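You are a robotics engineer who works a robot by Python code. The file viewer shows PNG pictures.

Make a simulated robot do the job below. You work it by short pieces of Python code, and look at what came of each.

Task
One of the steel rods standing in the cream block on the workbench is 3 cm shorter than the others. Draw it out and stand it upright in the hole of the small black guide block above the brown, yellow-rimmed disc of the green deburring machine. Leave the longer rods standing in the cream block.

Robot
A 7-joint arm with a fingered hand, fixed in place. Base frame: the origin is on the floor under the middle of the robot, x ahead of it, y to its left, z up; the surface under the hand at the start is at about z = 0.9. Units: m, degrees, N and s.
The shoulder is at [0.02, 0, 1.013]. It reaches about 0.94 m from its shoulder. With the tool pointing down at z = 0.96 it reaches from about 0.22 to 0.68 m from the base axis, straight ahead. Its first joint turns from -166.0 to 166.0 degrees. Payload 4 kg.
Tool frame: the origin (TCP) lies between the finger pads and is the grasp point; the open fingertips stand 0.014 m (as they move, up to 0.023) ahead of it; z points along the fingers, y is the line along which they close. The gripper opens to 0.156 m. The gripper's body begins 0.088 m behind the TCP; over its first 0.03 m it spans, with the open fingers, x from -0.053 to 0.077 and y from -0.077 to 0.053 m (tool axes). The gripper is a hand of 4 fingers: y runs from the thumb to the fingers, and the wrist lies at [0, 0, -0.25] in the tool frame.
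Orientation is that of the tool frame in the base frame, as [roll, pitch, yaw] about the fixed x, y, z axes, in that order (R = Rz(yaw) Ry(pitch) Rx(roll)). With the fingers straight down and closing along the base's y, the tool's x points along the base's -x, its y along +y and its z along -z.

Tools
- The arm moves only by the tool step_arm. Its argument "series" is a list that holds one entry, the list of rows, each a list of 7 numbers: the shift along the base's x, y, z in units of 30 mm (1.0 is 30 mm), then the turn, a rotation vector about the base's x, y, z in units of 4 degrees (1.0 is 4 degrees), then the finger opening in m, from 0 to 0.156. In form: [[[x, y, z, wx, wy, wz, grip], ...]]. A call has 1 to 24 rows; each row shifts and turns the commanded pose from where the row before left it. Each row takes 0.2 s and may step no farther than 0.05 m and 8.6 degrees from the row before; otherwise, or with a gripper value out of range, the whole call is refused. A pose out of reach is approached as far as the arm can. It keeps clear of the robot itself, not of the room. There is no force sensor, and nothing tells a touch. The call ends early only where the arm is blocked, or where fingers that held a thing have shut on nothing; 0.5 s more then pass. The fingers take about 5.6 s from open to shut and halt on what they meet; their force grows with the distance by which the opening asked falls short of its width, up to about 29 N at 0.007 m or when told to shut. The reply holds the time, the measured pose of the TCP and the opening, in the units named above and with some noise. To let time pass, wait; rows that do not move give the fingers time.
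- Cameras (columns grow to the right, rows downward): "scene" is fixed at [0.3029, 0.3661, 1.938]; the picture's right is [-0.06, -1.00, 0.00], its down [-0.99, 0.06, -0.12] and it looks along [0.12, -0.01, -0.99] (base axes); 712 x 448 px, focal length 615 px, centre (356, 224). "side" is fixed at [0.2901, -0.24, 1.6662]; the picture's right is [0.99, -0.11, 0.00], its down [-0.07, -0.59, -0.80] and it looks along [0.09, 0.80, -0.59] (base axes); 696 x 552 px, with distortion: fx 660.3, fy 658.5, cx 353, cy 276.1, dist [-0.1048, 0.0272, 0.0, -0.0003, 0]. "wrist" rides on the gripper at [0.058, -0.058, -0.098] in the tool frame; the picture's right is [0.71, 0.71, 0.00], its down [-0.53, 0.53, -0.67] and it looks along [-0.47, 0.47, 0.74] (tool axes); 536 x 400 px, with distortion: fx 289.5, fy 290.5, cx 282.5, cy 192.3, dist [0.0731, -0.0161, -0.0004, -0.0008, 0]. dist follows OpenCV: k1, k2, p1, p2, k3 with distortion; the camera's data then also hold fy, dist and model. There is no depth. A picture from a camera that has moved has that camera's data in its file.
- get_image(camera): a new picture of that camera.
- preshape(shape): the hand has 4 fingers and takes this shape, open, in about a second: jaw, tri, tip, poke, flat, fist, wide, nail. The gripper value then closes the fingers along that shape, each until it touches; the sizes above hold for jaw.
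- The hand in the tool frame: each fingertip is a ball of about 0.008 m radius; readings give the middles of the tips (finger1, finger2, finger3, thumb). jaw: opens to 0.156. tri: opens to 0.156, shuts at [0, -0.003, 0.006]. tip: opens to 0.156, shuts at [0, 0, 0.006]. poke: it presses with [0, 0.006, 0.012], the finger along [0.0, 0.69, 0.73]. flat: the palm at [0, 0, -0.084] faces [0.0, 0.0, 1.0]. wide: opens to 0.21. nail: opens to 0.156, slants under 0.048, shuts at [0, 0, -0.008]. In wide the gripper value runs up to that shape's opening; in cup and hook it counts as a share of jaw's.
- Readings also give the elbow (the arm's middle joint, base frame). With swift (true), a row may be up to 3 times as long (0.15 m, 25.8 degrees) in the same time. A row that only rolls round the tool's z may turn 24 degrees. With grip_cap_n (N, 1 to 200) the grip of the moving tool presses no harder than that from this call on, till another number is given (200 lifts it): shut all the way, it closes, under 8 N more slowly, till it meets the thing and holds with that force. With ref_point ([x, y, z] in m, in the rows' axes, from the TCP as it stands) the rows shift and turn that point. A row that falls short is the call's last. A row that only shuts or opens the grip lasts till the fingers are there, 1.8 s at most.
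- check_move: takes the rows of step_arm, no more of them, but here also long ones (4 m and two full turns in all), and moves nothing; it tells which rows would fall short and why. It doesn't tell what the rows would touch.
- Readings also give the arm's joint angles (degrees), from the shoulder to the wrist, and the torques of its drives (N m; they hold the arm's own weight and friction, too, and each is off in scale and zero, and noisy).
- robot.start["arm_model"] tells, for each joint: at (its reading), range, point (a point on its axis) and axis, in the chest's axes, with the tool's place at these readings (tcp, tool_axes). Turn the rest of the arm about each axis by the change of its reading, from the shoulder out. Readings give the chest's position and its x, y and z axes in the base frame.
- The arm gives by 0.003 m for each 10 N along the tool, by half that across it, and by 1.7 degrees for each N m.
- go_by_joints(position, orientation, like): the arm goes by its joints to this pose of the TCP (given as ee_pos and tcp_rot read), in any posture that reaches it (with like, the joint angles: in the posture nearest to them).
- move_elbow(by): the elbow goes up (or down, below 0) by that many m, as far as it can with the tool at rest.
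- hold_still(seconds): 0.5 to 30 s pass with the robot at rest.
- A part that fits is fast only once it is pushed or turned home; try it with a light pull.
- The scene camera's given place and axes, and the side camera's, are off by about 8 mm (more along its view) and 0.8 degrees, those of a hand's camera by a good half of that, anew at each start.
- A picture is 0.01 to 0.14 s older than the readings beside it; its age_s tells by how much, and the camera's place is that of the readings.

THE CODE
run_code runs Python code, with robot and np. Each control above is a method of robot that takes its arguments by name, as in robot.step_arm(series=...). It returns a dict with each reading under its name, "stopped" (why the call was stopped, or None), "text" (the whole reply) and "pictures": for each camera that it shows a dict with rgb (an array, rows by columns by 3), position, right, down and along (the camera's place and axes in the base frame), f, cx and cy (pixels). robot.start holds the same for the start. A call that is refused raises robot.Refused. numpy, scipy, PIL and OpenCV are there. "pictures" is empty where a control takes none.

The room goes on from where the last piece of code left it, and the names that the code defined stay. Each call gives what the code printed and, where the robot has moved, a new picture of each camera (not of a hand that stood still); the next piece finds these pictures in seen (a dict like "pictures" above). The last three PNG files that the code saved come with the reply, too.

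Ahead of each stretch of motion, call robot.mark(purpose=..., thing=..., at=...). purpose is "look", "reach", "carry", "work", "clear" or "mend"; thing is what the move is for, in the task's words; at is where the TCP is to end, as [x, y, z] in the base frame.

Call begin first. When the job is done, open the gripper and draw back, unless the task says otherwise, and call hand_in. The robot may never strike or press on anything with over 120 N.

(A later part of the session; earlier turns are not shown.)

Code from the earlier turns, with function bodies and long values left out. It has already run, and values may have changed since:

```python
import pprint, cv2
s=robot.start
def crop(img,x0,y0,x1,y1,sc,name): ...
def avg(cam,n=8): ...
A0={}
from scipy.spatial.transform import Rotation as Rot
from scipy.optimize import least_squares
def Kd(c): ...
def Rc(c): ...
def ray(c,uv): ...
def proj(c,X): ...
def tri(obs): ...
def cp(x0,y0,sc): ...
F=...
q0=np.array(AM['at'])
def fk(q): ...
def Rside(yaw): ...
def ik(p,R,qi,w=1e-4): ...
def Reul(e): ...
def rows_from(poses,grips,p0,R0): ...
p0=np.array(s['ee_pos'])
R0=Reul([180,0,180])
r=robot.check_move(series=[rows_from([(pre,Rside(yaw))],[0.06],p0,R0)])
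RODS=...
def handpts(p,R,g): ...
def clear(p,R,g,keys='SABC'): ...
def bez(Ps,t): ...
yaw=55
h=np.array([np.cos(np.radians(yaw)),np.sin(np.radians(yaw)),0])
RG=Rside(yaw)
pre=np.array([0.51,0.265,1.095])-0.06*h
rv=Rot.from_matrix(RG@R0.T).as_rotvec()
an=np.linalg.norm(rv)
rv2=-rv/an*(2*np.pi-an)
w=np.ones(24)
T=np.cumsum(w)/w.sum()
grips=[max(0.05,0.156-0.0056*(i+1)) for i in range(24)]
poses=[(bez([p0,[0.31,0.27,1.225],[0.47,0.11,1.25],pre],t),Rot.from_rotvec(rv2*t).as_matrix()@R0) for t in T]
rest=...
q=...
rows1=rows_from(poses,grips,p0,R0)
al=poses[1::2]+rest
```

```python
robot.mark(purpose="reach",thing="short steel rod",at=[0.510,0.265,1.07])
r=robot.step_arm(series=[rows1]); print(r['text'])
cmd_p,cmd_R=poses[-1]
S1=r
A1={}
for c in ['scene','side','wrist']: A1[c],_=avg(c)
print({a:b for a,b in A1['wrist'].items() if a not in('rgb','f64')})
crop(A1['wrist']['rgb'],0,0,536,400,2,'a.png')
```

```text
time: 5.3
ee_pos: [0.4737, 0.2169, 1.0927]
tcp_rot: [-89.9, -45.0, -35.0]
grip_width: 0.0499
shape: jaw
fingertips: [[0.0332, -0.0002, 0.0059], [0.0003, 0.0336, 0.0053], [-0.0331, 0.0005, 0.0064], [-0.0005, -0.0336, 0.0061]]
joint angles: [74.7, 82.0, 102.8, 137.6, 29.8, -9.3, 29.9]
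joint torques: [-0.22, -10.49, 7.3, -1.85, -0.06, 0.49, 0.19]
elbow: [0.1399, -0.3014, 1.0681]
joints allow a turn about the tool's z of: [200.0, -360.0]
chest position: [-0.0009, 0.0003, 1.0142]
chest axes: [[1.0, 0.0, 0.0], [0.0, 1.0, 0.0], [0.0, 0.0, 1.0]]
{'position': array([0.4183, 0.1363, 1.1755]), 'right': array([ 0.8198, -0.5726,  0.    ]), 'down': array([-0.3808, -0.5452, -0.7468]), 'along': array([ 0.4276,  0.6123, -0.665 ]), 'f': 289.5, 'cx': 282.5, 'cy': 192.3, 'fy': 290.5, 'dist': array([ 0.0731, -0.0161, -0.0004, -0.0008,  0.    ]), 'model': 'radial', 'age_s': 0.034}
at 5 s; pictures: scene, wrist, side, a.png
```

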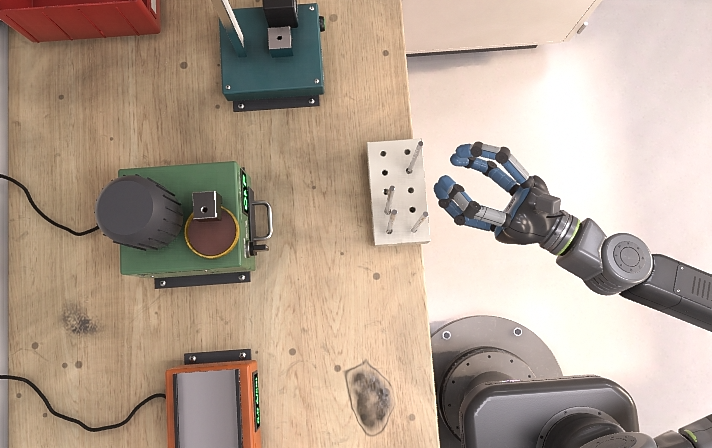

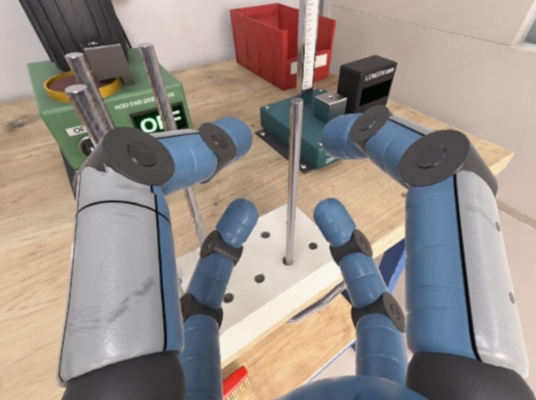

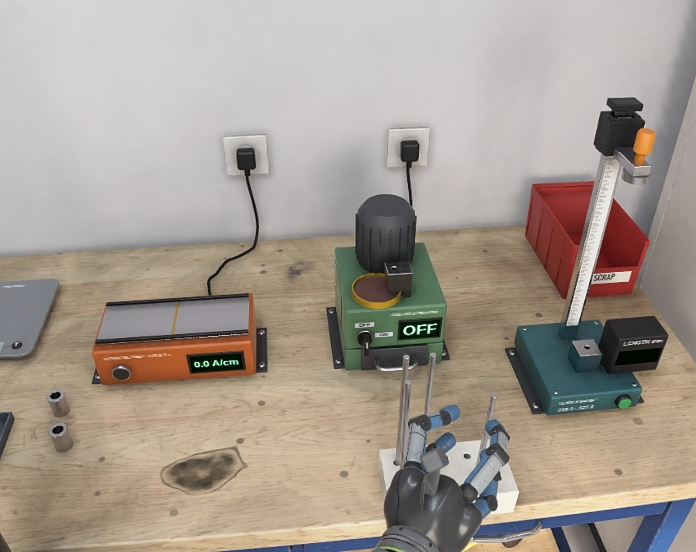

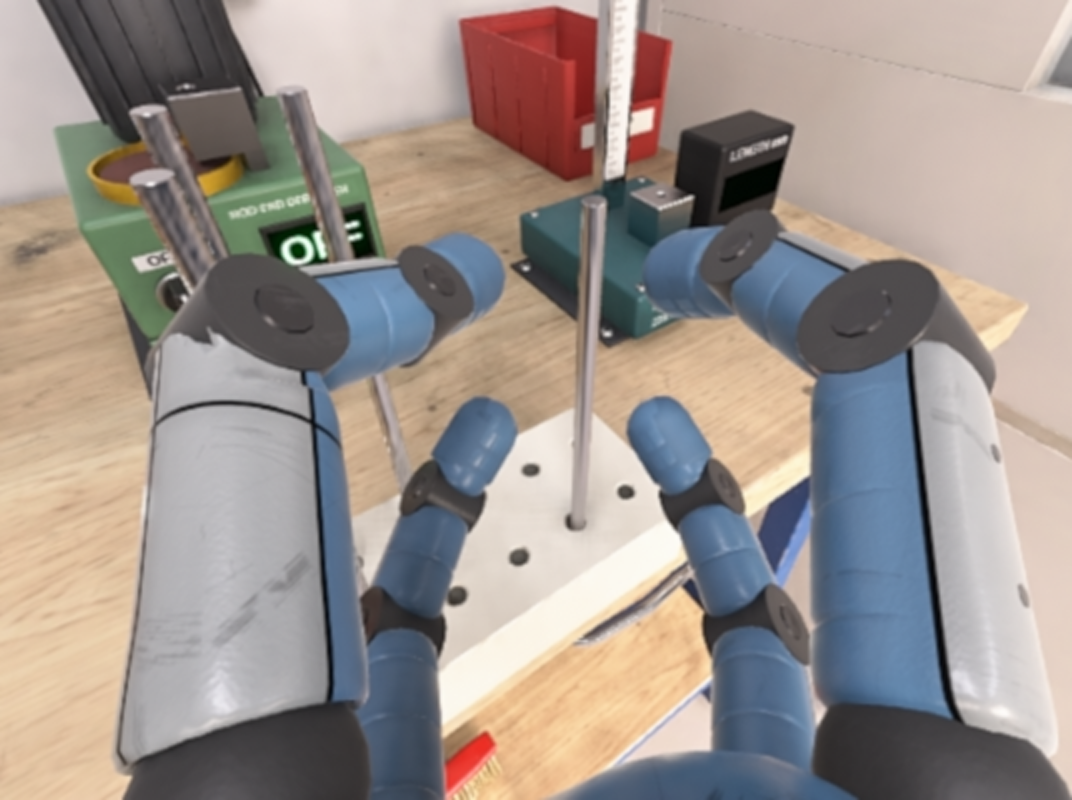

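```python
crop(A1['wrist']['rgb'],200,85,380,310,5,'a.png')
crop(A1['scene']['rgb'],400,130,510,230,9,'b.png')
crop(A1['side']['rgb'],400,385,520,495,8,'c.png')
def tips(r):
    return np.array(r['fingertips'])@Reul(r['tcp_rot']).T+np.array(r['ee_pos'])
for c,(x0,y0,sc) in dict(wrist=(200,85,5),scene=(400,130,9),side=(400,385,8)).items():
    print(c,np.round((proj(A1[c],tips(S1))-[x0,y0])*sc))
```

```text
wrist [[694. 227.]
 [641. 643.]
 [180. 637.]
 [103. 228.]]
scene [[568. 174.]
 [522. 243.]
 [366. 486.]
 [407. 436.]]
side [[770. 341.]
 [728. 567.]
 [419. 440.]
 [443. 217.]]
at 5 s; pictures: a.png, b.png, c.png
```

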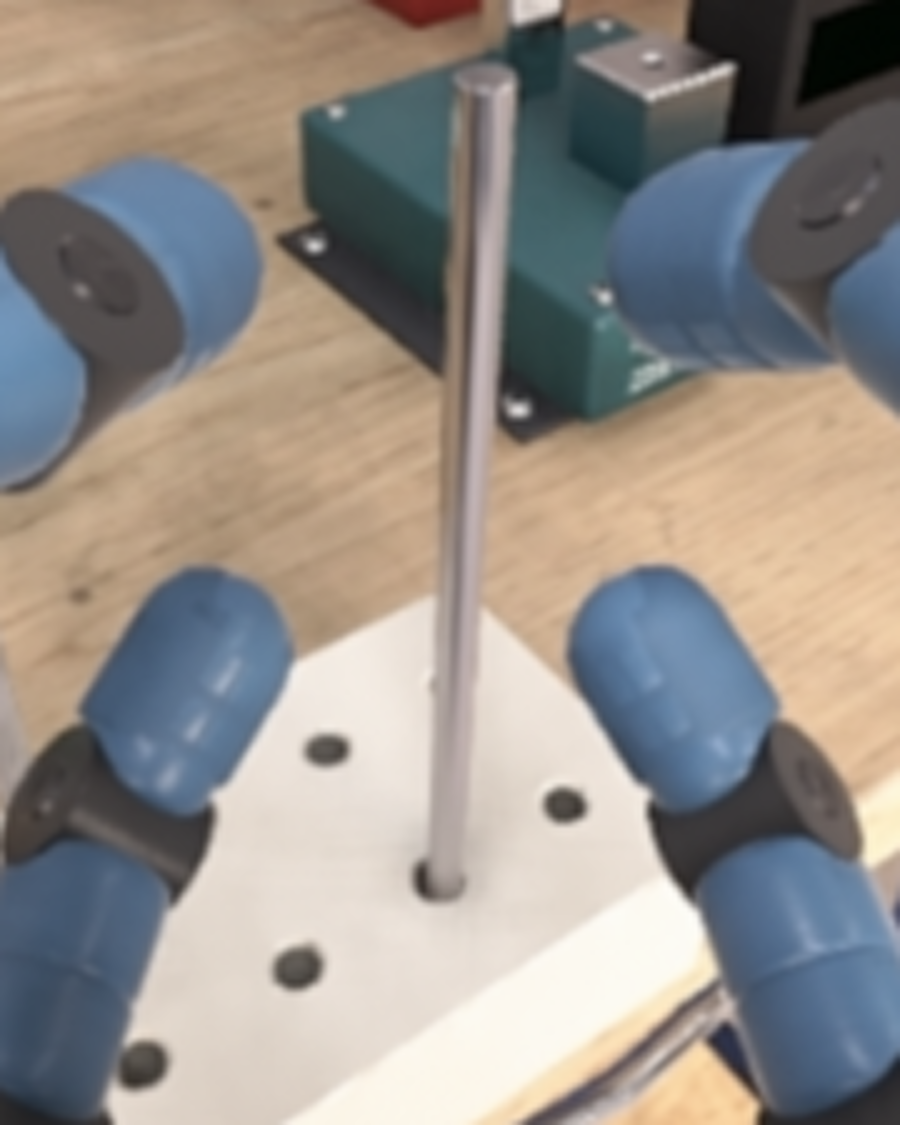

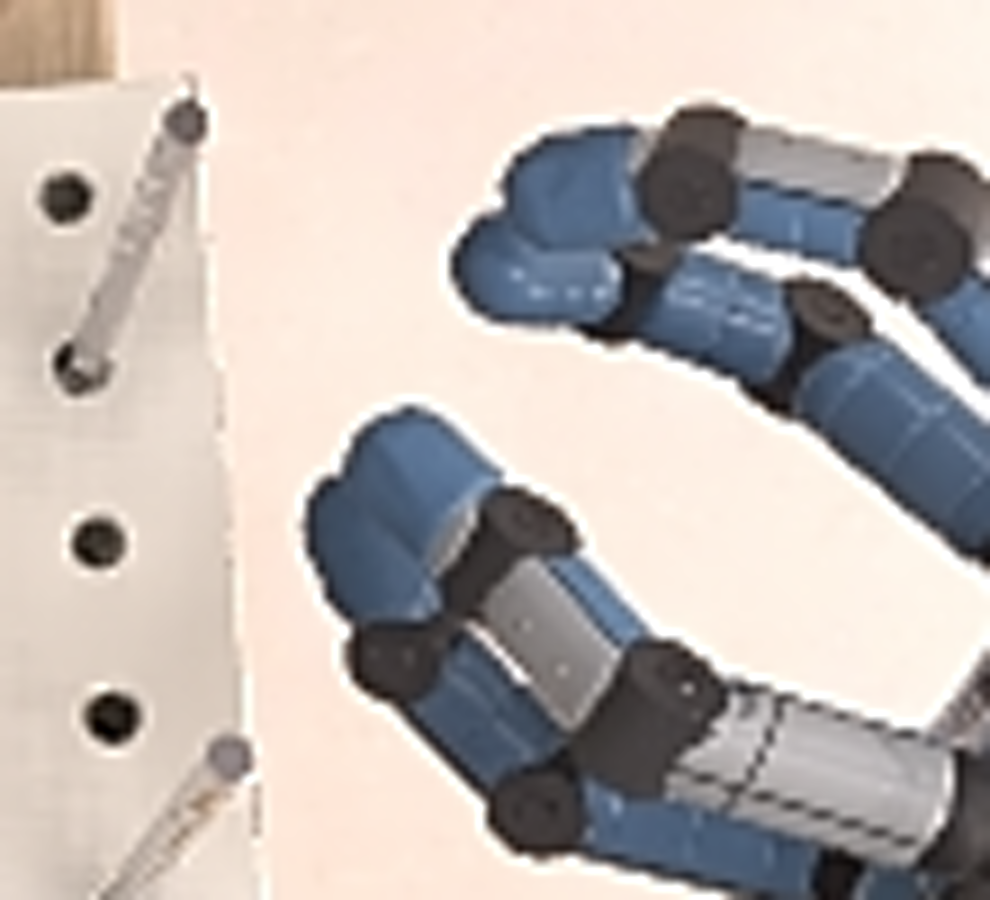

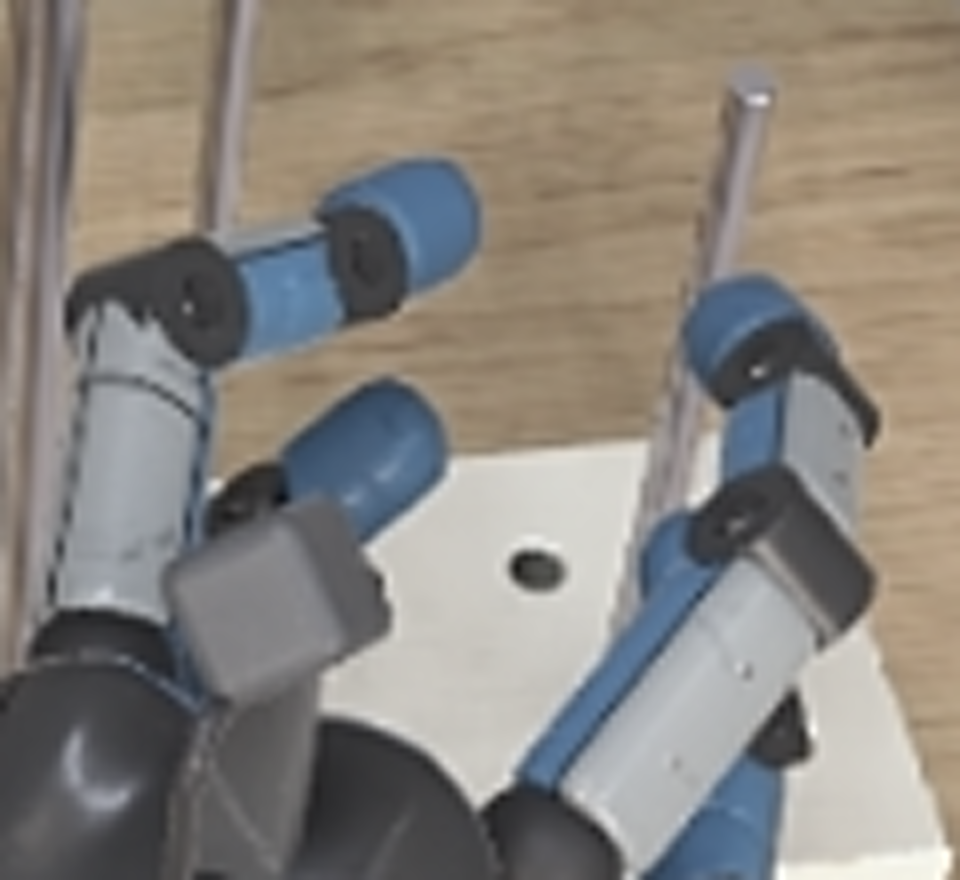

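```python
# nominal mount
mR=np.array([[0.7071,0.7071,0],[-0.5275,0.5275,-0.666],[-0.471,0.471,0.746]]); U,_,Vt=np.linalg.svd(mR); mR=U@Vt
mP=np.array([0.0583,-0.0583,-0.098])
def tool_from_cam(c):
    Rt=Rc(c).T@mR; return np.array(c['position'])-Rt@mP,Rt
for A,rr in [(A0,s),(A1,S1)]:
    p,R=tool_from_cam(A['wrist']); print(np.round(p,4),np.round(Rot.from_matrix(R).as_euler('xyz',degrees=True),2),rr['ee_pos'],np.round(fk(rr['joint angles'])[0],4))
VIEWS={'scene':A0['scene'],'side':A0['side'],'wrist':A0['wrist'],'w1':A1['wrist']}
w1=cp(200,85,5); w1b=cp(0,0,2); s1=cp(400,130,9); d1=cp(400,385,8); d0=cp(130,150,5)
for k,uv in dict(topS=w1(486,77),hS=w1(439,881),h2=w1(327,749),h4=w1(564,805),h5=w1(298,967),h6=w1(143,1063),topA=w1b(292,91),topB=w1b(148,110),topC=w1b(152,177)).items(): F[k]['w1']=uv
# hand points: (view giving tool pose, tool-frame point, {cam:uv})
def tp(i,r): return np.array([[r,0,.006],[0,r,.006],[-r,0,.006],[0,-r,.006]])[i]
HP=[('w1',tp(0,.033),dict(w1=w1(720,258),scene=s1(562,192),side=d1(742,332))),
    ('w1',tp(1,.033),dict(w1=w1(653,648),scene=s1(505,266),side=d1(698,570))),
    ('w1',tp(2,.033),dict(w1=w1(208,649),scene=s1(358,526),side=d1(389,437))),
    ('w1',tp(3,.033),dict(w1=w1(152,260),scene=s1(400,464),side=d1(422,215))),
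    ('wrist',tp(3,.086),dict(side=d0(256,956))),
    ('wrist',tp(2,.086),dict(side=d0(673,676),scene=(355.5,341.5))),
    ('wrist',tp(1,.086),dict(side=d0(324,492))),
]
def adj(c,d):
    c2=dict(c); R=Rc(c); R2=Rot.from_rotvec(d[3:6]).as_matrix()@R
    c2['position']=np.array(c['position'])+R.T@d[:3]; c2['right'],c2['down'],c2['along']=R2; return c2
def BA(extra=None,verbose=True):
    keys=list(F); wv=[v for v in VIEWS if v not in('scene','side')]
    X0=np.array([tri([(VIEWS[c],uv) for c,uv in F[k].items()])[0] for k in keys])
    n0=18+6*len(wv)
    def unpack(x):
        C={'scene':adj(VIEWS['scene'],x[:6]),'side':adj(VIEWS['side'],x[6:12])};TL={}
        for i,v in enumerate(wv):
            c=adj(VIEWS[v],x[18+6*i:24+6*i]); TL[v]=tool_from_cam(c); C[v]=adj(c,x[12:18])
        return C,TL,dict(zip(keys,x[n0:].reshape(-1,3)))
    sig=np.r_[[.005,.005,.009,.009,.009,.009]*2,[.003,.003,.005,.005,.005,.005],[.0005]*3+[.0012]*3 if False else [],([.0005]*3+[.0012]*3)*len(wv)]
    def f(x):
        C,TL,X=unpack(x); res=[x[:n0]/sig]
        for c in C:
            ks=[k for k in keys if c in F[k]]
            if ks: res.append(((proj(C[c],np.array([X[k] for k in ks]))-np.array([F[k][c] for k in ks]))/0.35).ravel())
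        for v,pt,o in HP:
            W=TL[v][0]+TL[v][1]@pt
            for c,uv in o.items(): res.append((proj(C[c],W)[0]-uv)/(0.8 if c in('scene','side') else 2.0))
        for grp in (['hS','h1','h2','h3','h4','h5','h6','hA','hB','hC'],['g1','g2','g3','g4']):
            z=np.array([X[k][2] for k in grp]); res.append((z-z.mean())/0.0003)
        if extra: res.append(extra(C,TL,X))
        return np.concatenate(res)
    r=least_squares(f,np.r_[np.zeros(n0),X0.ravel()],loss='soft_l1',x_scale=1e-3)
    C,TL,X=unpack(r.x)
    if verbose:
        print('cost',r.cost,len(r.fun)); print(np.round(r.x[:n0].reshape(-1,6)*[1e3,1e3,1e3,57.3,57.3,57.3],2))
        for k in keys: print(k,np.round(X[k],4),{c:np.round(proj(C[c],X[k])[0]-uv,1).tolist() for c,uv in F[k].items()})
        for v,pt,o in HP: print(v,pt,{c:np.round(proj(C[c],TL[v][0]+TL[v][1]@pt)[0]-uv,1).tolist() for c,uv in o.items()})
    return C,TL,X
C,TL,X=BA()
print(TL['w1'][0])
```

```text
[0.1742 0.37   1.2154] [1.7990e+02 4.0000e-02 1.7999e+02] [0.1749, 0.37, 1.2154] [0.1734 0.3704 1.2154]
[0.4745 0.2167 1.0932] [-89.89 -45.   -35.01] [0.4737, 0.2169, 1.0927] [0.4738 0.2164 1.0935]
cost 22.707396071437238 196
[[ 1.21 -0.59  6.6  -0.46  0.01 -0.86]
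 [ 2.01  3.4  -1.89 -0.33 -0.16  0.07]
 [-1.83 -2.44 -9.81  0.36 -0.1  -0.13]
 [-0.18 -0.24  0.21 -0.01 -0.    0.  ]
 [-0.22 -0.36 -0.17  0.01  0.01 -0.02]]
topS [0.5147 0.2621 1.109 ] {'scene': [0.1, -0.0], 'side': [0.1, -0.1], 'w1': [-0.0, 0.1]}
topA [0.4505 0.3082 1.1372] {'scene': [-0.1, -0.0], 'side': [0.1, 0.3], 'w1': [-0.1, -0.0]}
topB [0.4186 0.3078 1.1377] {'scene': [0.0, 0.3], 'side': [0.0, -0.0], 'w1': [0.1, -0.0]}
topC [0.4131 0.2676 1.1374] {'scene': [-0.0, -0.1], 'side': [-0.2, 0.1], 'w1': [0.0, -0.0]}
hS [0.512  0.2648 0.9461] {'scene': [0.0, -0.0], 'side': [0.1, 0.0], 'w1': [-0.1, -0.0]}
hA [0.4479 0.3048 0.9462] {'scene': [-0.1, -0.0], 'side': [-0.0, 0.1]}
hB [0.4157 0.305  0.9462] {'scene': [-0.0, -0.1], 'side': [-0.0, 0.1]}
hC [0.4158 0.2646 0.9461] {'scene': [0.2, -0.4], 'side': [-0.3, -0.1]}
h1 [0.544  0.3043 0.9461] {'scene': [-0.0, -0.0], 'side': [0.0, 0.0]}
h2 [0.5119 0.3046 0.9462] {'scene': [-0.2, 0.2], 'side': [0.0, -0.0], 'w1': [0.1, 0.1]}
h3 [0.4801 0.3046 0.9462] {'scene': [-0.1, 0.1], 'side': [0.1, 0.1]}
h4 [0.5437 0.2648 0.9461] {'scene': [0.0, 0.1], 'side': [-0.1, -0.1], 'w1': [0.2, -0.0]}
h5 [0.48   0.2645 0.9461] {'scene': [-0.1, -0.1], 'side': [-0.1, -0.1], 'w1': [0.1, 0.1]}
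h6 [0.4483 0.2646 0.9461] {'scene': [0.1, -0.2], 'side': [0.2, -0.1], 'w1': [-0.2, 0.1]}
c1 [0.5648 0.3292 0.9466] {'scene': [-0.0, 0.0], 'side': [0.0, -0.0]}
c2 [0.5641 0.2399 0.9475] {'scene': [-0.0, 0.0], 'side': [0.0, -0.0]}
c3 [0.3951 0.2401 0.9485] {'scene': [0.0, 0.2], 'side': [0.1, -0.0]}
c4 [0.395 0.329 0.947] {'scene': [0.0, 0.0], 'side': [0.0, -0.0]}
G [0.45   0.5695 1.0779] {'scene': [0.1, 0.0], 'side': [0.1, -0.0], 'wrist': [0.1, 0.0]}
g1 [0.476  0.585  1.0765] {'scene': [0.4, -0.2], 'side': [-0.1, -0.2], 'wrist': [0.2, 0.2]}
g2 [0.4756 0.5533 1.0766] {'scene': [-0.2, 0.0], 'side': [-0.2, 0.0], 'wrist': [-0.7, -0.0]}
g3 [0.4384 0.5532 1.0766] {'scene': [-0.3, -0.0], 'side': [-0.1, 0.2], 'wrist': [-0.3, -0.0]}
g4 [0.4384 0.5852 1.0767] {'scene': [0.1, -0.1], 'side': [0.2, -0.0], 'wrist': [0.4, -0.2]}
w1 [0.033 0.    0.006] {'w1': [-4.3, 1.3], 'scene': [-0.6, 0.6], 'side': [0.1, 1.1]}
w1 [0.    0.033 0.006] {'w1': [-2.3, -2.0], 'scene': [0.2, 0.4], 'side': [-0.0, -1.1]}
w1 [-0.033  0.     0.006] {'w1': [0.9, -2.0], 'scene': [0.4, -0.9], 'side': [0.1, 0.3]}
w1 [ 0.    -0.033  0.006] {'w1': [2.0, 1.2], 'scene': [0.4, -0.5], 'side': [-0.1, 0.6]}
wrist [ 0.    -0.086  0.006] {'side': [0.5, -1.4]}
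wrist [-0.086  0.     0.006] {'side': [-0.6, -0.2], 'scene': [0.3, 0.6]}
wrist [0.    0.086 0.006] {'side': [-0.2, -0.0]}
[0.474335   0.21695175 1.09354268]
at 5 s; pictures: none, as the robot has not moved
```

```python
rt=np.array([h[1],-h[0],0]); up=np.array([0,0,1.])
cur=np.array([0.4744,0.2168,1.0934])
tgt=np.array([0.512,0.2648,1.072])-0.0055*h+0.001*rt
def ease(n):
    t=np.arange(1,n+1)/n; return t*t*(3-2*t)
def line(d,n,g):
    e=np.diff(np.r_[0,ease(n)]); gs=np.broadcast_to(g,n)
    return [[*map(float,np.array(d)*k/0.03),0,0,0,float(gg)] for k,gg in zip(e,gs)]
robot.mark(purpose="reach",thing="short steel rod",at=[float(x) for x in tgt])
r=robot.step_arm(series=[line(tgt-cur,7,[0.05,0.05,0.05,0.046,0.042,0.038,0.038])]); print(r['text']); S2=r
A2={}
for c in ['scene','side','wrist']: A2[c],_=avg(c)
print(tgt,tool_from_cam(A2['wrist'])[0])
crop(A2['wrist']['rgb'],200,85,380,345,4,'a.png')
crop(A2['scene']['rgb'],385,110,465,190,12,'b.png')
crop(A2['side']['rgb'],440,370,540,470,9,'c.png')
```

```text
time: 7.1
ee_pos: [0.5076, 0.2583, 1.0736]
tcp_rot: [-89.7, -44.9, -35.1]
grip_width: 0.0386
shape: jaw
fingertips: [[0.0257, -0.0007, 0.0064], [-0.0003, 0.0261, 0.0063], [-0.0259, 0.0005, 0.0054], [-0.0006, -0.0271, 0.0068]]
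joint angles: [62.9, 86.4, 99.0, 131.2, 25.1, -14.4, 28.1]
joint torques: [-0.12, -11.02, 8.25, -0.91, -0.22, 0.31, 0.18]
elbow: [0.2014, -0.273, 1.0409]
joints allow a turn about the tool's z of: [190.0, -330.0]
chest position: [-0.0009, 0.0003, 1.0142]
chest axes: [[1.0, 0.0, 0.0], [0.0, 1.0, 0.0], [0.0, 0.0, 1.0]]
[0.50966448 0.25972109 1.072     ] [0.50862834 0.25689693 1.07201489]
at 7 s; pictures: scene, wrist, side, a.png, b.png, c.png
```

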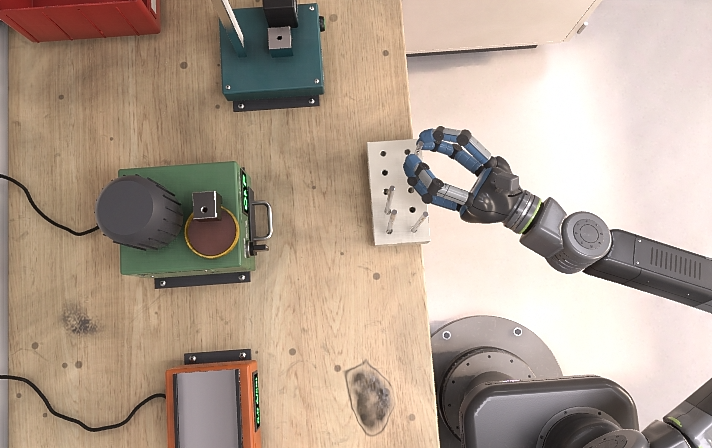

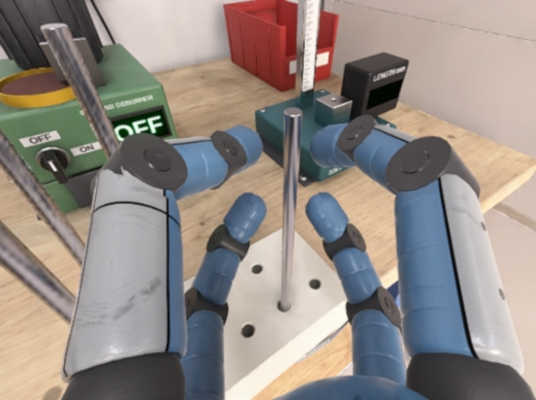

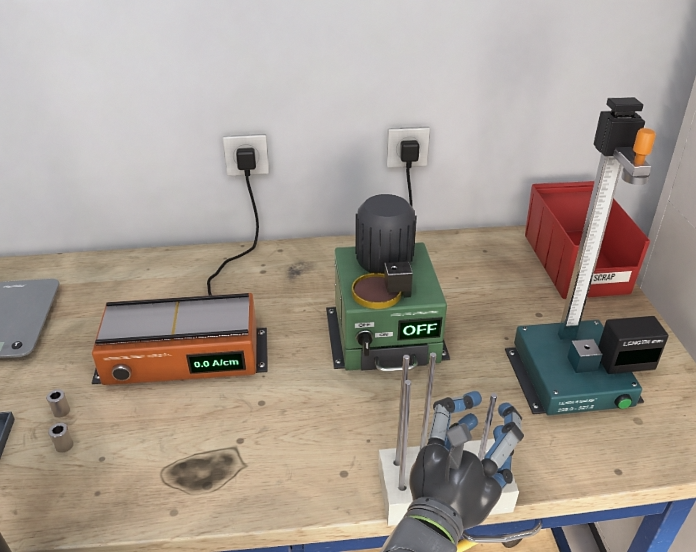

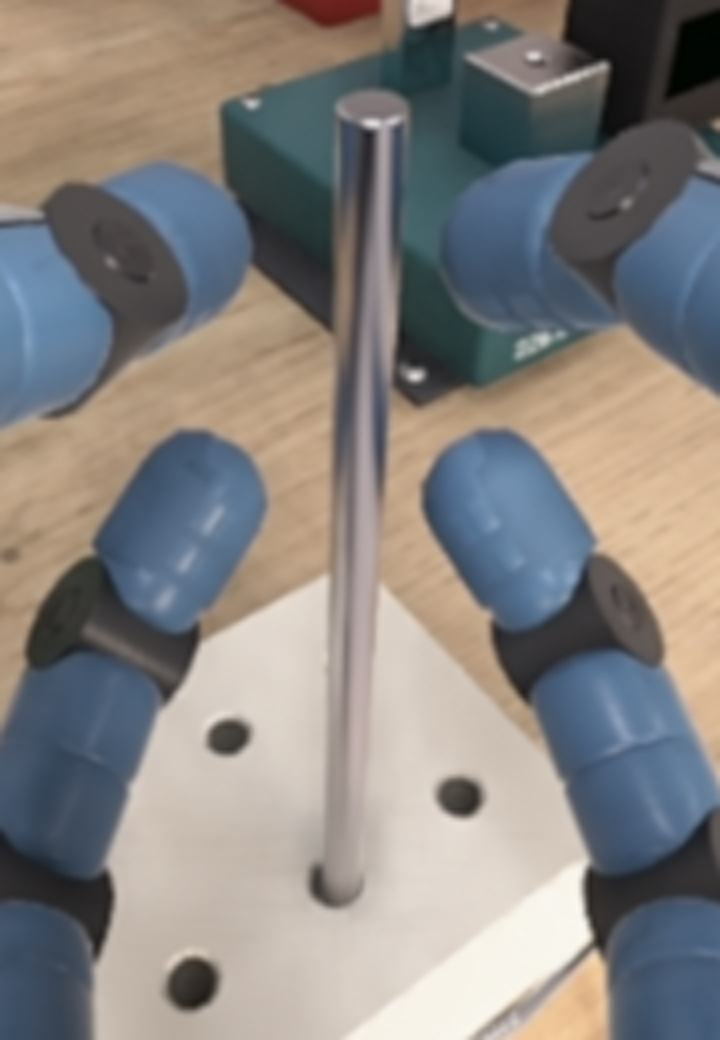

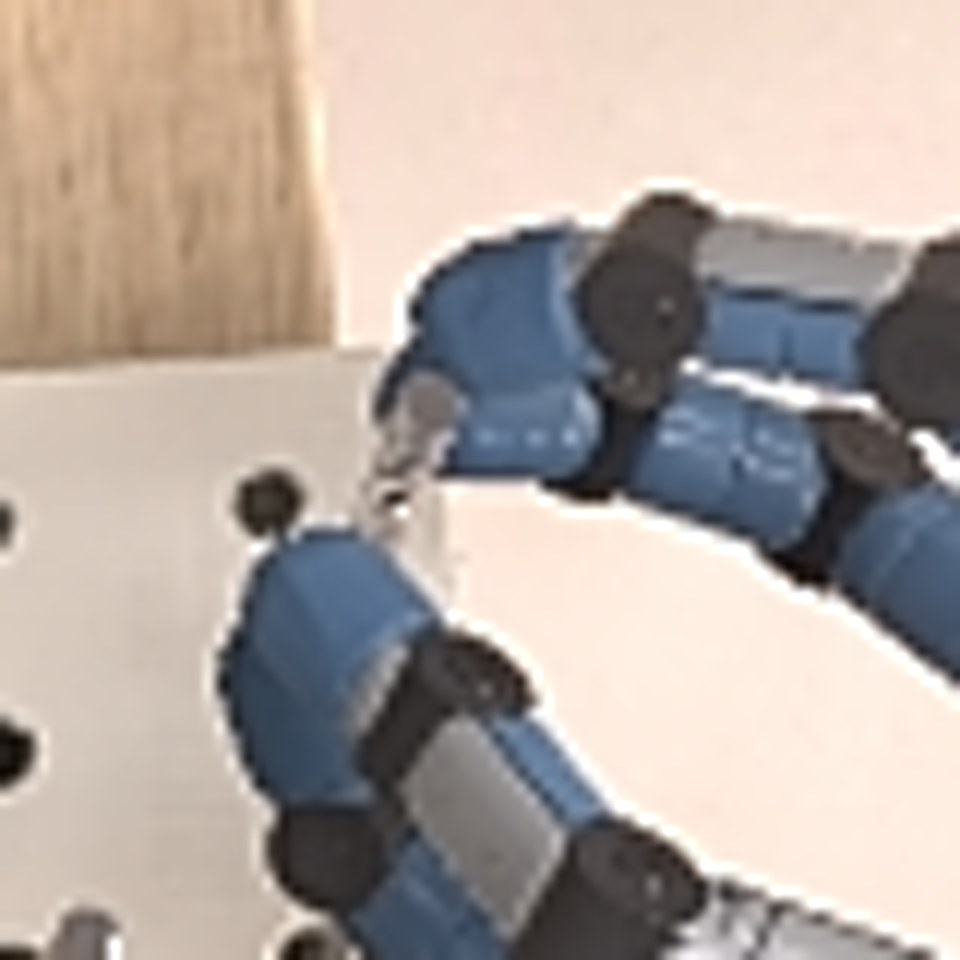

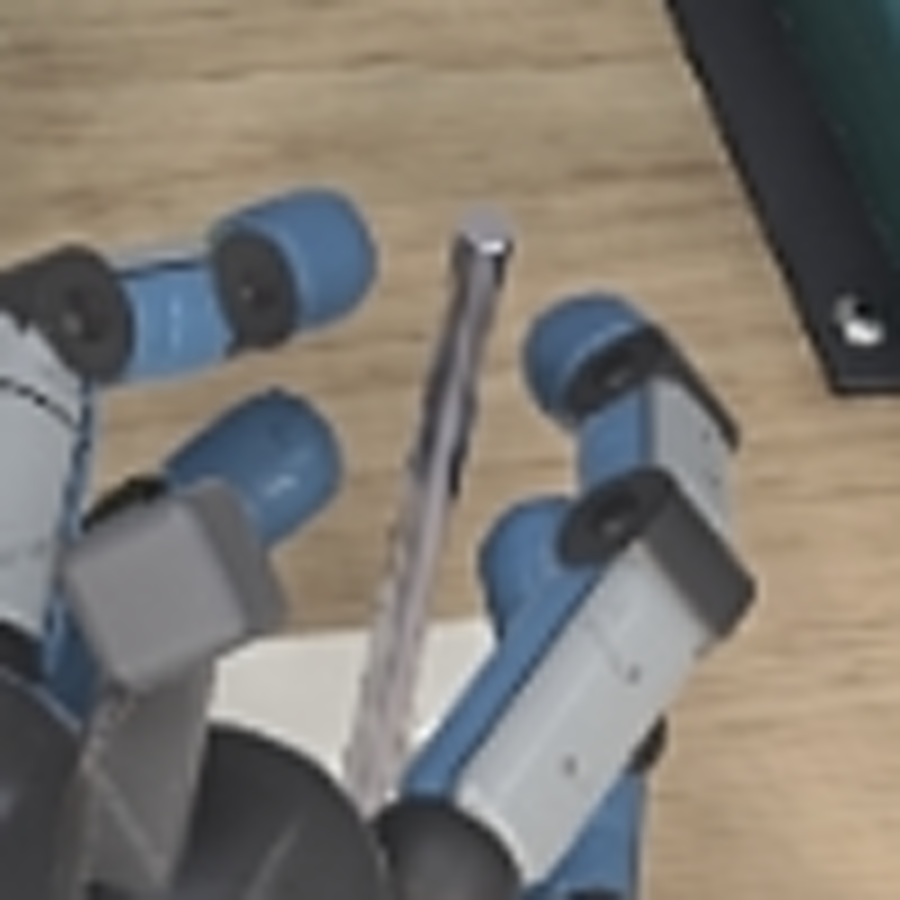

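```python
VIEWS['w2']=A2['wrist']
w2=cp(200,85,4); s2=cp(385,110,12); d2=cp(440,370,9)
for k,uv in dict(topS=w2(372,106),hS=w2(335,883),h2=w2(228,736),h4=w2(459,796),h5=w2(192,982)).items(): F[k]['w2']=uv
F['LG']=dict(w1=w1(653,60),w2=w2(535,59),scene=(279.8,37.8),side=(586.5,348.8))
HP+=[('w2',tp(0,.0266),dict(w2=w2(524,240),scene=s2(485,320),side=d2(587,355))),
     ('w2',tp(1,.0266),dict(w2=w2(487,493),side=d2(540,558))),
     ('w2',tp(2,.0266),dict(w2=w2(203,494),side=d2(280,455),scene=s2(293,672))),
     ('w2',tp(3,.0266),dict(w2=w2(168,243),side=d2(314,252),scene=s2(322,602)))]
C,TL,X=BA()
p,R=TL['w2']; print(p,fk(S2['joint angles'])[0])
for k in ['topS','hS']: d=X[k]-p; print(k,'fwd,right,up',np.round([d@h,d@rt,d[2]],4))
print('rod dia',(73/4)/289.5*((X['topS']-C['w2']['position'])@C['w2']['along']),'hole',(53/4)/289.5*((X['hS']-C['w2']['position'])@C['w2']['along']))
```

```text
cost 33.62214774458089 242
[[-0.56 -2.7   8.49 -0.32 -0.16 -0.79]
 [ 3.75  5.22 -2.59 -0.42 -0.04  0.03]
 [-2.29 -2.59 -9.06  0.43 -0.17 -0.3 ]
 [-0.41 -0.41  0.18 -0.01  0.02 -0.  ]
 [-0.05  0.08 -0.32  0.05 -0.02  0.  ]
 [-0.37 -1.4   0.15 -0.04  0.02 -0.02]]
topS [0.5147 0.2619 1.1082] {'scene': [-0.0, 0.1], 'side': [-0.1, -0.2], 'w1': [-0.0, 0.0], 'w2': [0.1, 0.0]}
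topA [0.4507 0.3078 1.1365] {'scene': [-0.1, -0.1], 'side': [0.2, 0.4], 'w1': [-0.1, -0.0]}
topB [0.4189 0.3074 1.137 ] {'scene': [-0.0, 0.2], 'side': [0.2, 0.0], 'w1': [-0.0, -0.0]}
topC [0.4134 0.2672 1.1369] {'scene': [-0.0, -0.1], 'side': [-0.1, 0.0], 'w1': [0.0, -0.0]}
hS [0.5114 0.2638 0.9464] {'scene': [0.2, 0.0], 'side': [0.1, 0.1], 'w1': [-0.0, 0.1], 'w2': [-0.1, -0.2]}
hA [0.4475 0.304  0.9464] {'scene': [-0.1, -0.0], 'side': [-0.0, 0.1]}
hB [0.4154 0.3041 0.9464] {'scene': [-0.1, -0.0], 'side': [-0.0, 0.1]}
hC [0.4154 0.2637 0.9463] {'scene': [0.2, -0.4], 'side': [-0.3, -0.1]}
h1 [0.5434 0.3035 0.9464] {'scene': [-0.0, -0.1], 'side': [-0.0, 0.0]}
h2 [0.5114 0.3035 0.9464] {'scene': [-0.0, 0.1], 'side': [0.1, 0.1], 'w1': [0.1, 0.1], 'w2': [-0.1, -0.1]}
h3 [0.4796 0.3037 0.9464] {'scene': [-0.1, 0.1], 'side': [0.1, 0.1]}
h4 [0.5429 0.2639 0.9463] {'scene': [0.1, 0.1], 'side': [-0.3, -0.0], 'w1': [0.1, -0.1], 'w2': [0.0, -0.1]}
h5 [0.4797 0.2638 0.9464] {'scene': [-0.1, -0.1], 'side': [-0.1, -0.2], 'w1': [0.1, 0.1], 'w2': [-0.0, 0.1]}
h6 [0.448  0.2639 0.9463] {'scene': [-0.0, -0.2], 'side': [0.2, -0.1], 'w1': [-0.2, 0.2]}
c1 [0.5641 0.3283 0.9469] {'scene': [0.0, -0.0], 'side': [-0.0, 0.0]}
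c2 [0.5636 0.2393 0.9476] {'scene': [0.0, -0.0], 'side': [-0.0, 0.0]}
c3 [0.3948 0.2392 0.9487] {'scene': [0.0, 0.2], 'side': [0.1, -0.0]}
c4 [0.3946 0.328  0.9475] {'scene': [0.0, 0.1], 'side': [0.0, -0.0]}
G [0.4495 0.568  1.0786] {'scene': [0.1, 0.0], 'side': [0.1, -0.0], 'wrist': [0.1, 0.0]}
g1 [0.4754 0.5835 1.0772] {'scene': [0.4, -0.2], 'side': [-0.1, -0.2], 'wrist': [0.2, 0.2]}
g2 [0.4749 0.5519 1.0773] {'scene': [-0.2, 0.0], 'side': [-0.2, 0.0], 'wrist': [-0.7, 0.0]}
g3 [0.4379 0.5518 1.0773] {'scene': [-0.3, 0.0], 'side': [-0.2, 0.2], 'wrist': [-0.3, -0.0]}
g4 [0.4378 0.5837 1.0774] {'scene': [0.1, -0.1], 'side': [0.2, 0.0], 'wrist': [0.4, -0.3]}
LG [0.7377 0.4578 0.9803] {'w1': [0.1, 0.2], 'w2': [0.1, 0.0], 'scene': [-0.0, 0.3], 'side': [0.1, -0.6]}
w1 [0.033 0.    0.006] {'w1': [-3.4, 0.8], 'scene': [-0.4, 0.7], 'side': [-0.1, 0.9]}
w1 [0.    0.033 0.006] {'w1': [-1.6, -2.1], 'scene': [0.3, 0.4], 'side': [-0.1, -1.3]}
w1 [-0.033  0.     0.006] {'w1': [1.3, -1.8], 'scene': [0.4, -0.8], 'side': [0.0, 0.2]}
w1 [ 0.    -0.033  0.006] {'w1': [2.3, 0.9], 'scene': [0.5, -0.3], 'side': [-0.3, 0.4]}
wrist [ 0.    -0.086  0.006] {'side': [0.5, -1.8]}
wrist [-0.086  0.     0.006] {'side': [-0.6, -0.5], 'scene': [0.2, 1.0]}
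wrist [0.    0.086 0.006] {'side': [0.1, -0.1]}
w2 [0.0266 0.     0.006 ] {'w2': [-2.1, 1.4], 'scene': [0.1, 0.3], 'side': [-0.0, 0.7]}
w2 [0.     0.0266 0.006 ] {'w2': [-0.4, -1.7], 'side': [0.7, -0.5]}
w2 [-0.0266  0.      0.006 ] {'w2': [-0.1, -1.5], 'side': [0.0, -0.1], 'scene': [0.2, -0.4]}
w2 [ 0.     -0.0266  0.006 ] {'w2': [2.2, 1.1], 'side': [-0.2, 1.0], 'scene': [0.1, -0.6]}
[0.50891977 0.2580382  1.07302286] [0.50872167 0.25828255 1.07379337]
topS fwd,right,up [0.0065 0.0026 0.0352]
hS fwd,right,up [ 0.0061 -0.0013 -0.1267]
rod dia 0.007451708598535728 hole 0.010374292636937931
at 7 s; pictures: none, as the robot has not moved
```

```python
robot.mark(purpose="reach",thing="short steel rod",at=[0.510,0.259,1.073])
rows=line(0.0015*h,2,[0.032,0.027])+[[0,0,0,0,0,0,0.0]]
r=robot.step_arm(series=[rows],grip_cap_n=14); print(r['text']); S3=r
A3={}
for c in ['scene','side','wrist']: A3[c],_=avg(c)
print(tool_from_cam(A3['wrist'])[0])
crop(A3['wrist']['rgb'],200,85,380,345,4,'a.png')
crop(A3['scene']['rgb'],385,110,465,190,12,'b.png')
crop(A3['side']['rgb'],440,370,540,470,9,'c.png')
```

```text
time: 9.7
ee_pos: [0.5099, 0.2618, 1.0735]
tcp_rot: [-89.7, -44.9, -35.1]
grip_width: 0.0098
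shape: jaw
fingertips: [[0.0066, -0.0008, 0.0043], [-0.0016, 0.0073, 0.0041], [-0.0074, 0.0003, 0.0043], [0.0007, -0.0105, 0.0036]]
joint angles: [62.4, 86.4, 98.9, 130.9, 25.1, -14.6, 28.1]
joint torques: [0.93, -11.4, 8.17, -0.91, -0.13, 0.32, 0.17]
elbow: [0.2053, -0.2687, 1.0395]
joints allow a turn about the tool's z of: [190.0, -330.0]
chest position: [-0.0009, 0.0003, 1.0142]
chest axes: [[1.0, 0.0, 0.0], [0.0, 1.0, 0.0], [0.0, 0.0, 1.0]]
[0.5092885  0.26094572 1.07219963]
at 10 s; pictures: scene, wrist, side, a.png, b.png, c.png
```

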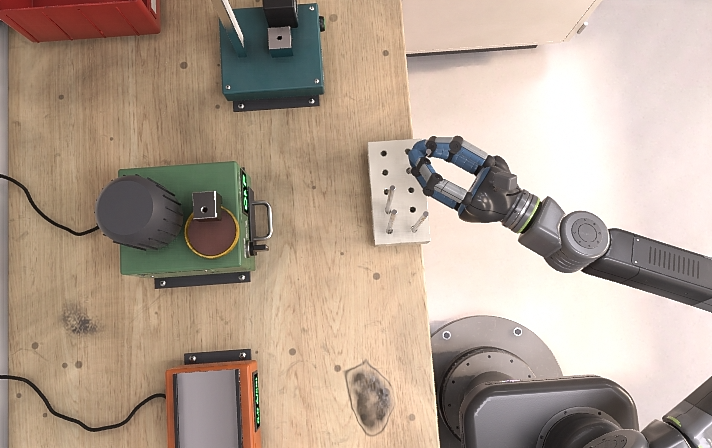

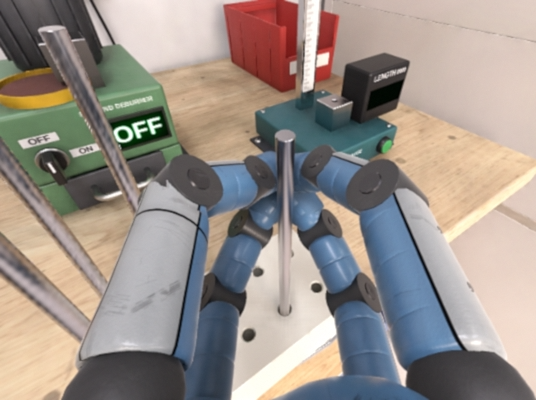

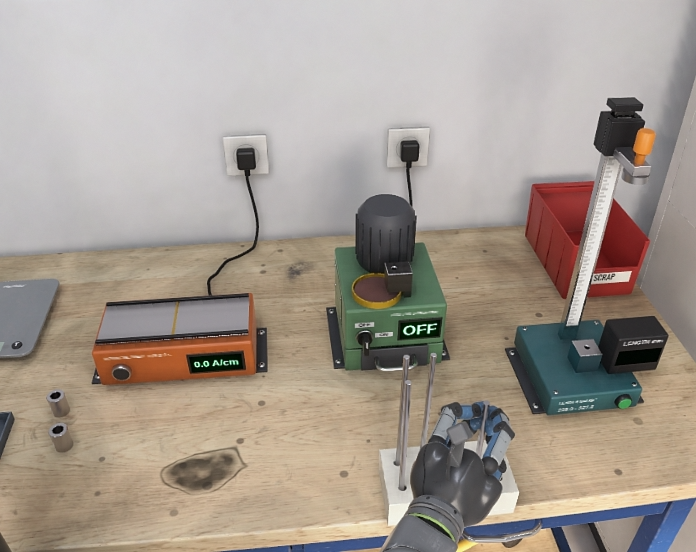

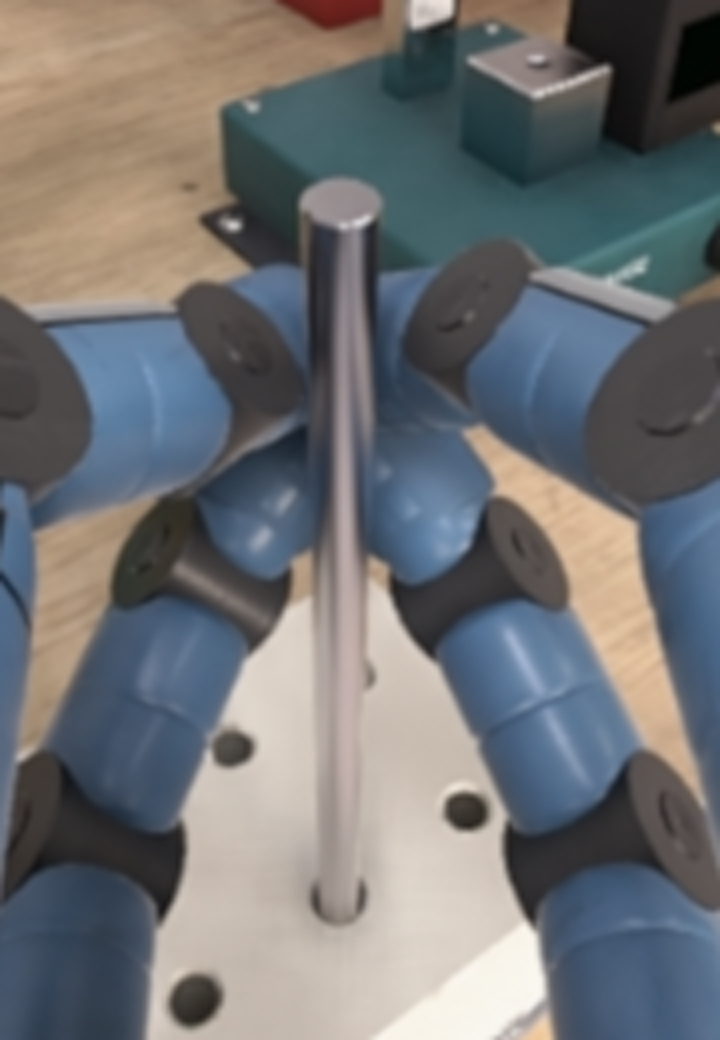

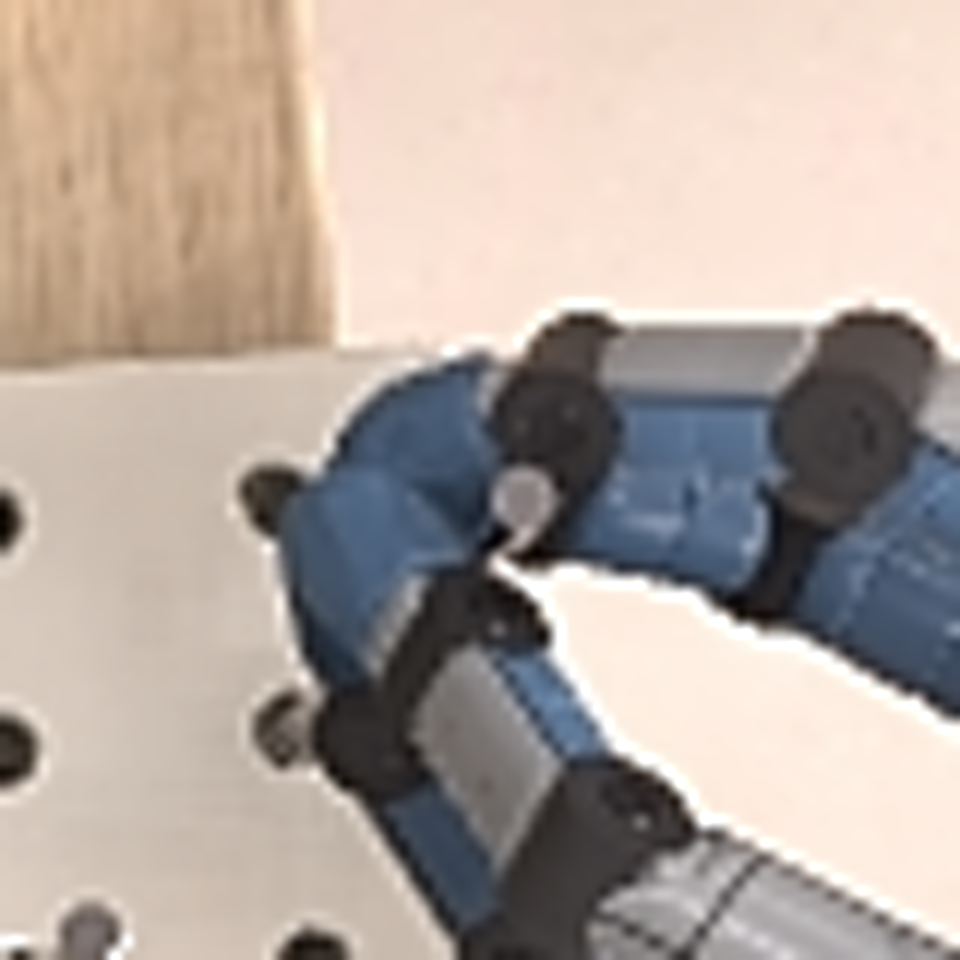

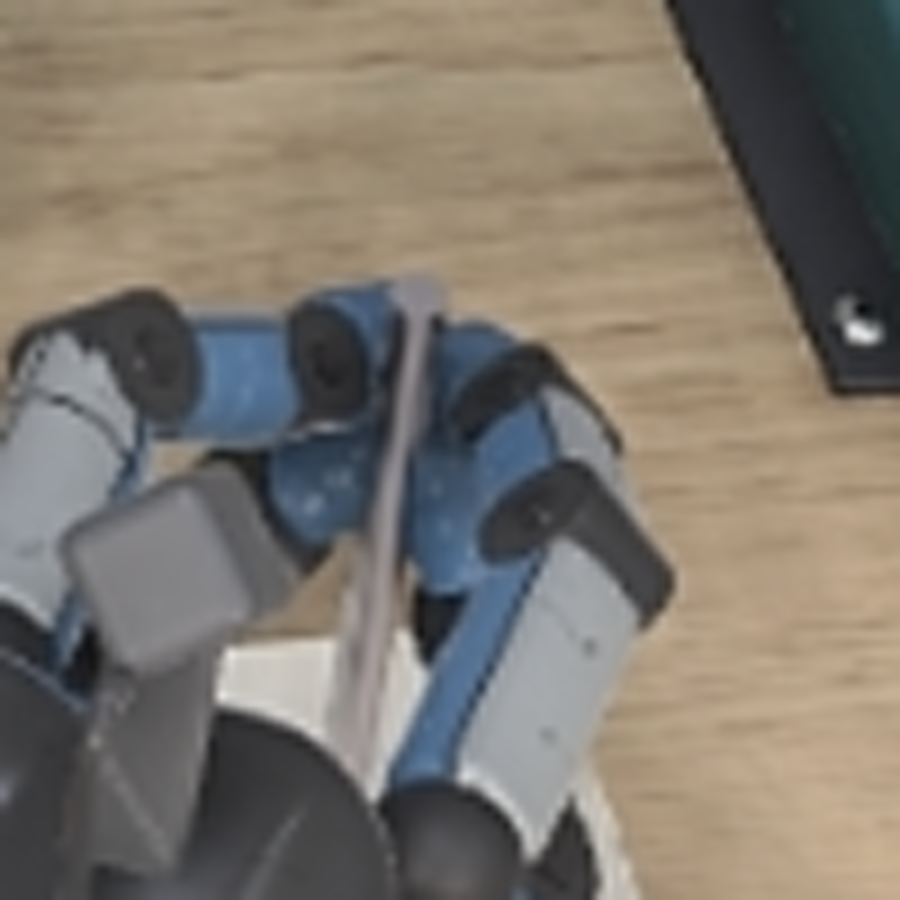

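```python
MOUNT=np.array([-2.29e-3,-2.59e-3,-9.06e-3,*np.radians([0.43,-0.17,-0.3])])
def wc(c): return adj(c,MOUNT)
c3=wc(A3['wrist']); p3,R3=tool_from_cam(A3['wrist'])
Xt,e=tri([(C['scene'],s2(524,497)),(C['side'],d2(418,296)),(c3,w2(341,202))]); print(Xt,e)
d=Xt-p3; print(np.round([d@h,d@rt,d[2]],4))
a=np.hstack([A0['scene']['rgb'][130:255,355:440],A2['scene']['rgb'][130:255,355:440],A3['scene']['rgb'][130:255,355:440]])
crop(a,0,0,a.shape[1],a.shape[0],6,'a.png')
a=np.hstack([A2['side']['rgb'][340:535,370:530],A3['side']['rgb'][340:535,370:530]])
crop(a,0,0,a.shape[1],a.shape[0],5,'b.png')
def shift(a,b,x,y,r=6):
    ga=cv2.cvtColor(a,cv2.COLOR_RGB2GRAY);gb=cv2.cvtColor(b,cv2.COLOR_RGB2GRAY)
    p=np.array([[[x,y]]],np.float32); q,st,er=cv2.calcOpticalFlowPyrLK(ga,gb,p,None,winSize=(2*r+1,2*r+1),maxLevel=1)
    return np.round((q-p)[0,0],2)
for k in ['topA','topB','topC','c1','c3','c4','h1','h6']:
    print(k,shift(A2['scene']['rgb'],A3['scene']['rgb'],*F[k]['scene']),shift(A2['side']['rgb'],A3['side']['rgb'],*F[k]['side']))
crop(A3['wrist']['rgb'],190,110,390,290,5,'c.png')
```

```text
[0.50286117 0.25198777 1.10733027] [array([-0.2,  0.2]), array([-0.3,  0.1]), array([ 1.8, -0.7])]
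[-0.011  -0.0001  0.0351]
topA [0.22 0.16] [0.38 0.33]
topB [-0.05 -0.13] [ 0.06 -0.02]
topC [-15.02 -12.78] [0.4  0.28]
c1 [ 0.64 -0.03] [-7.65  4.36]
c3 [0.03 0.02] [ 0.03 -0.18]
c4 [ 0.11 -0.32] [ 0.67 -0.02]
h1 [ 0.46 -0.28] [-1.   -3.36]
h6 [ 0.25 -0.1 ] [ 0.77 -2.45]
at 10 s; pictures: a.png, b.png, c.png
```

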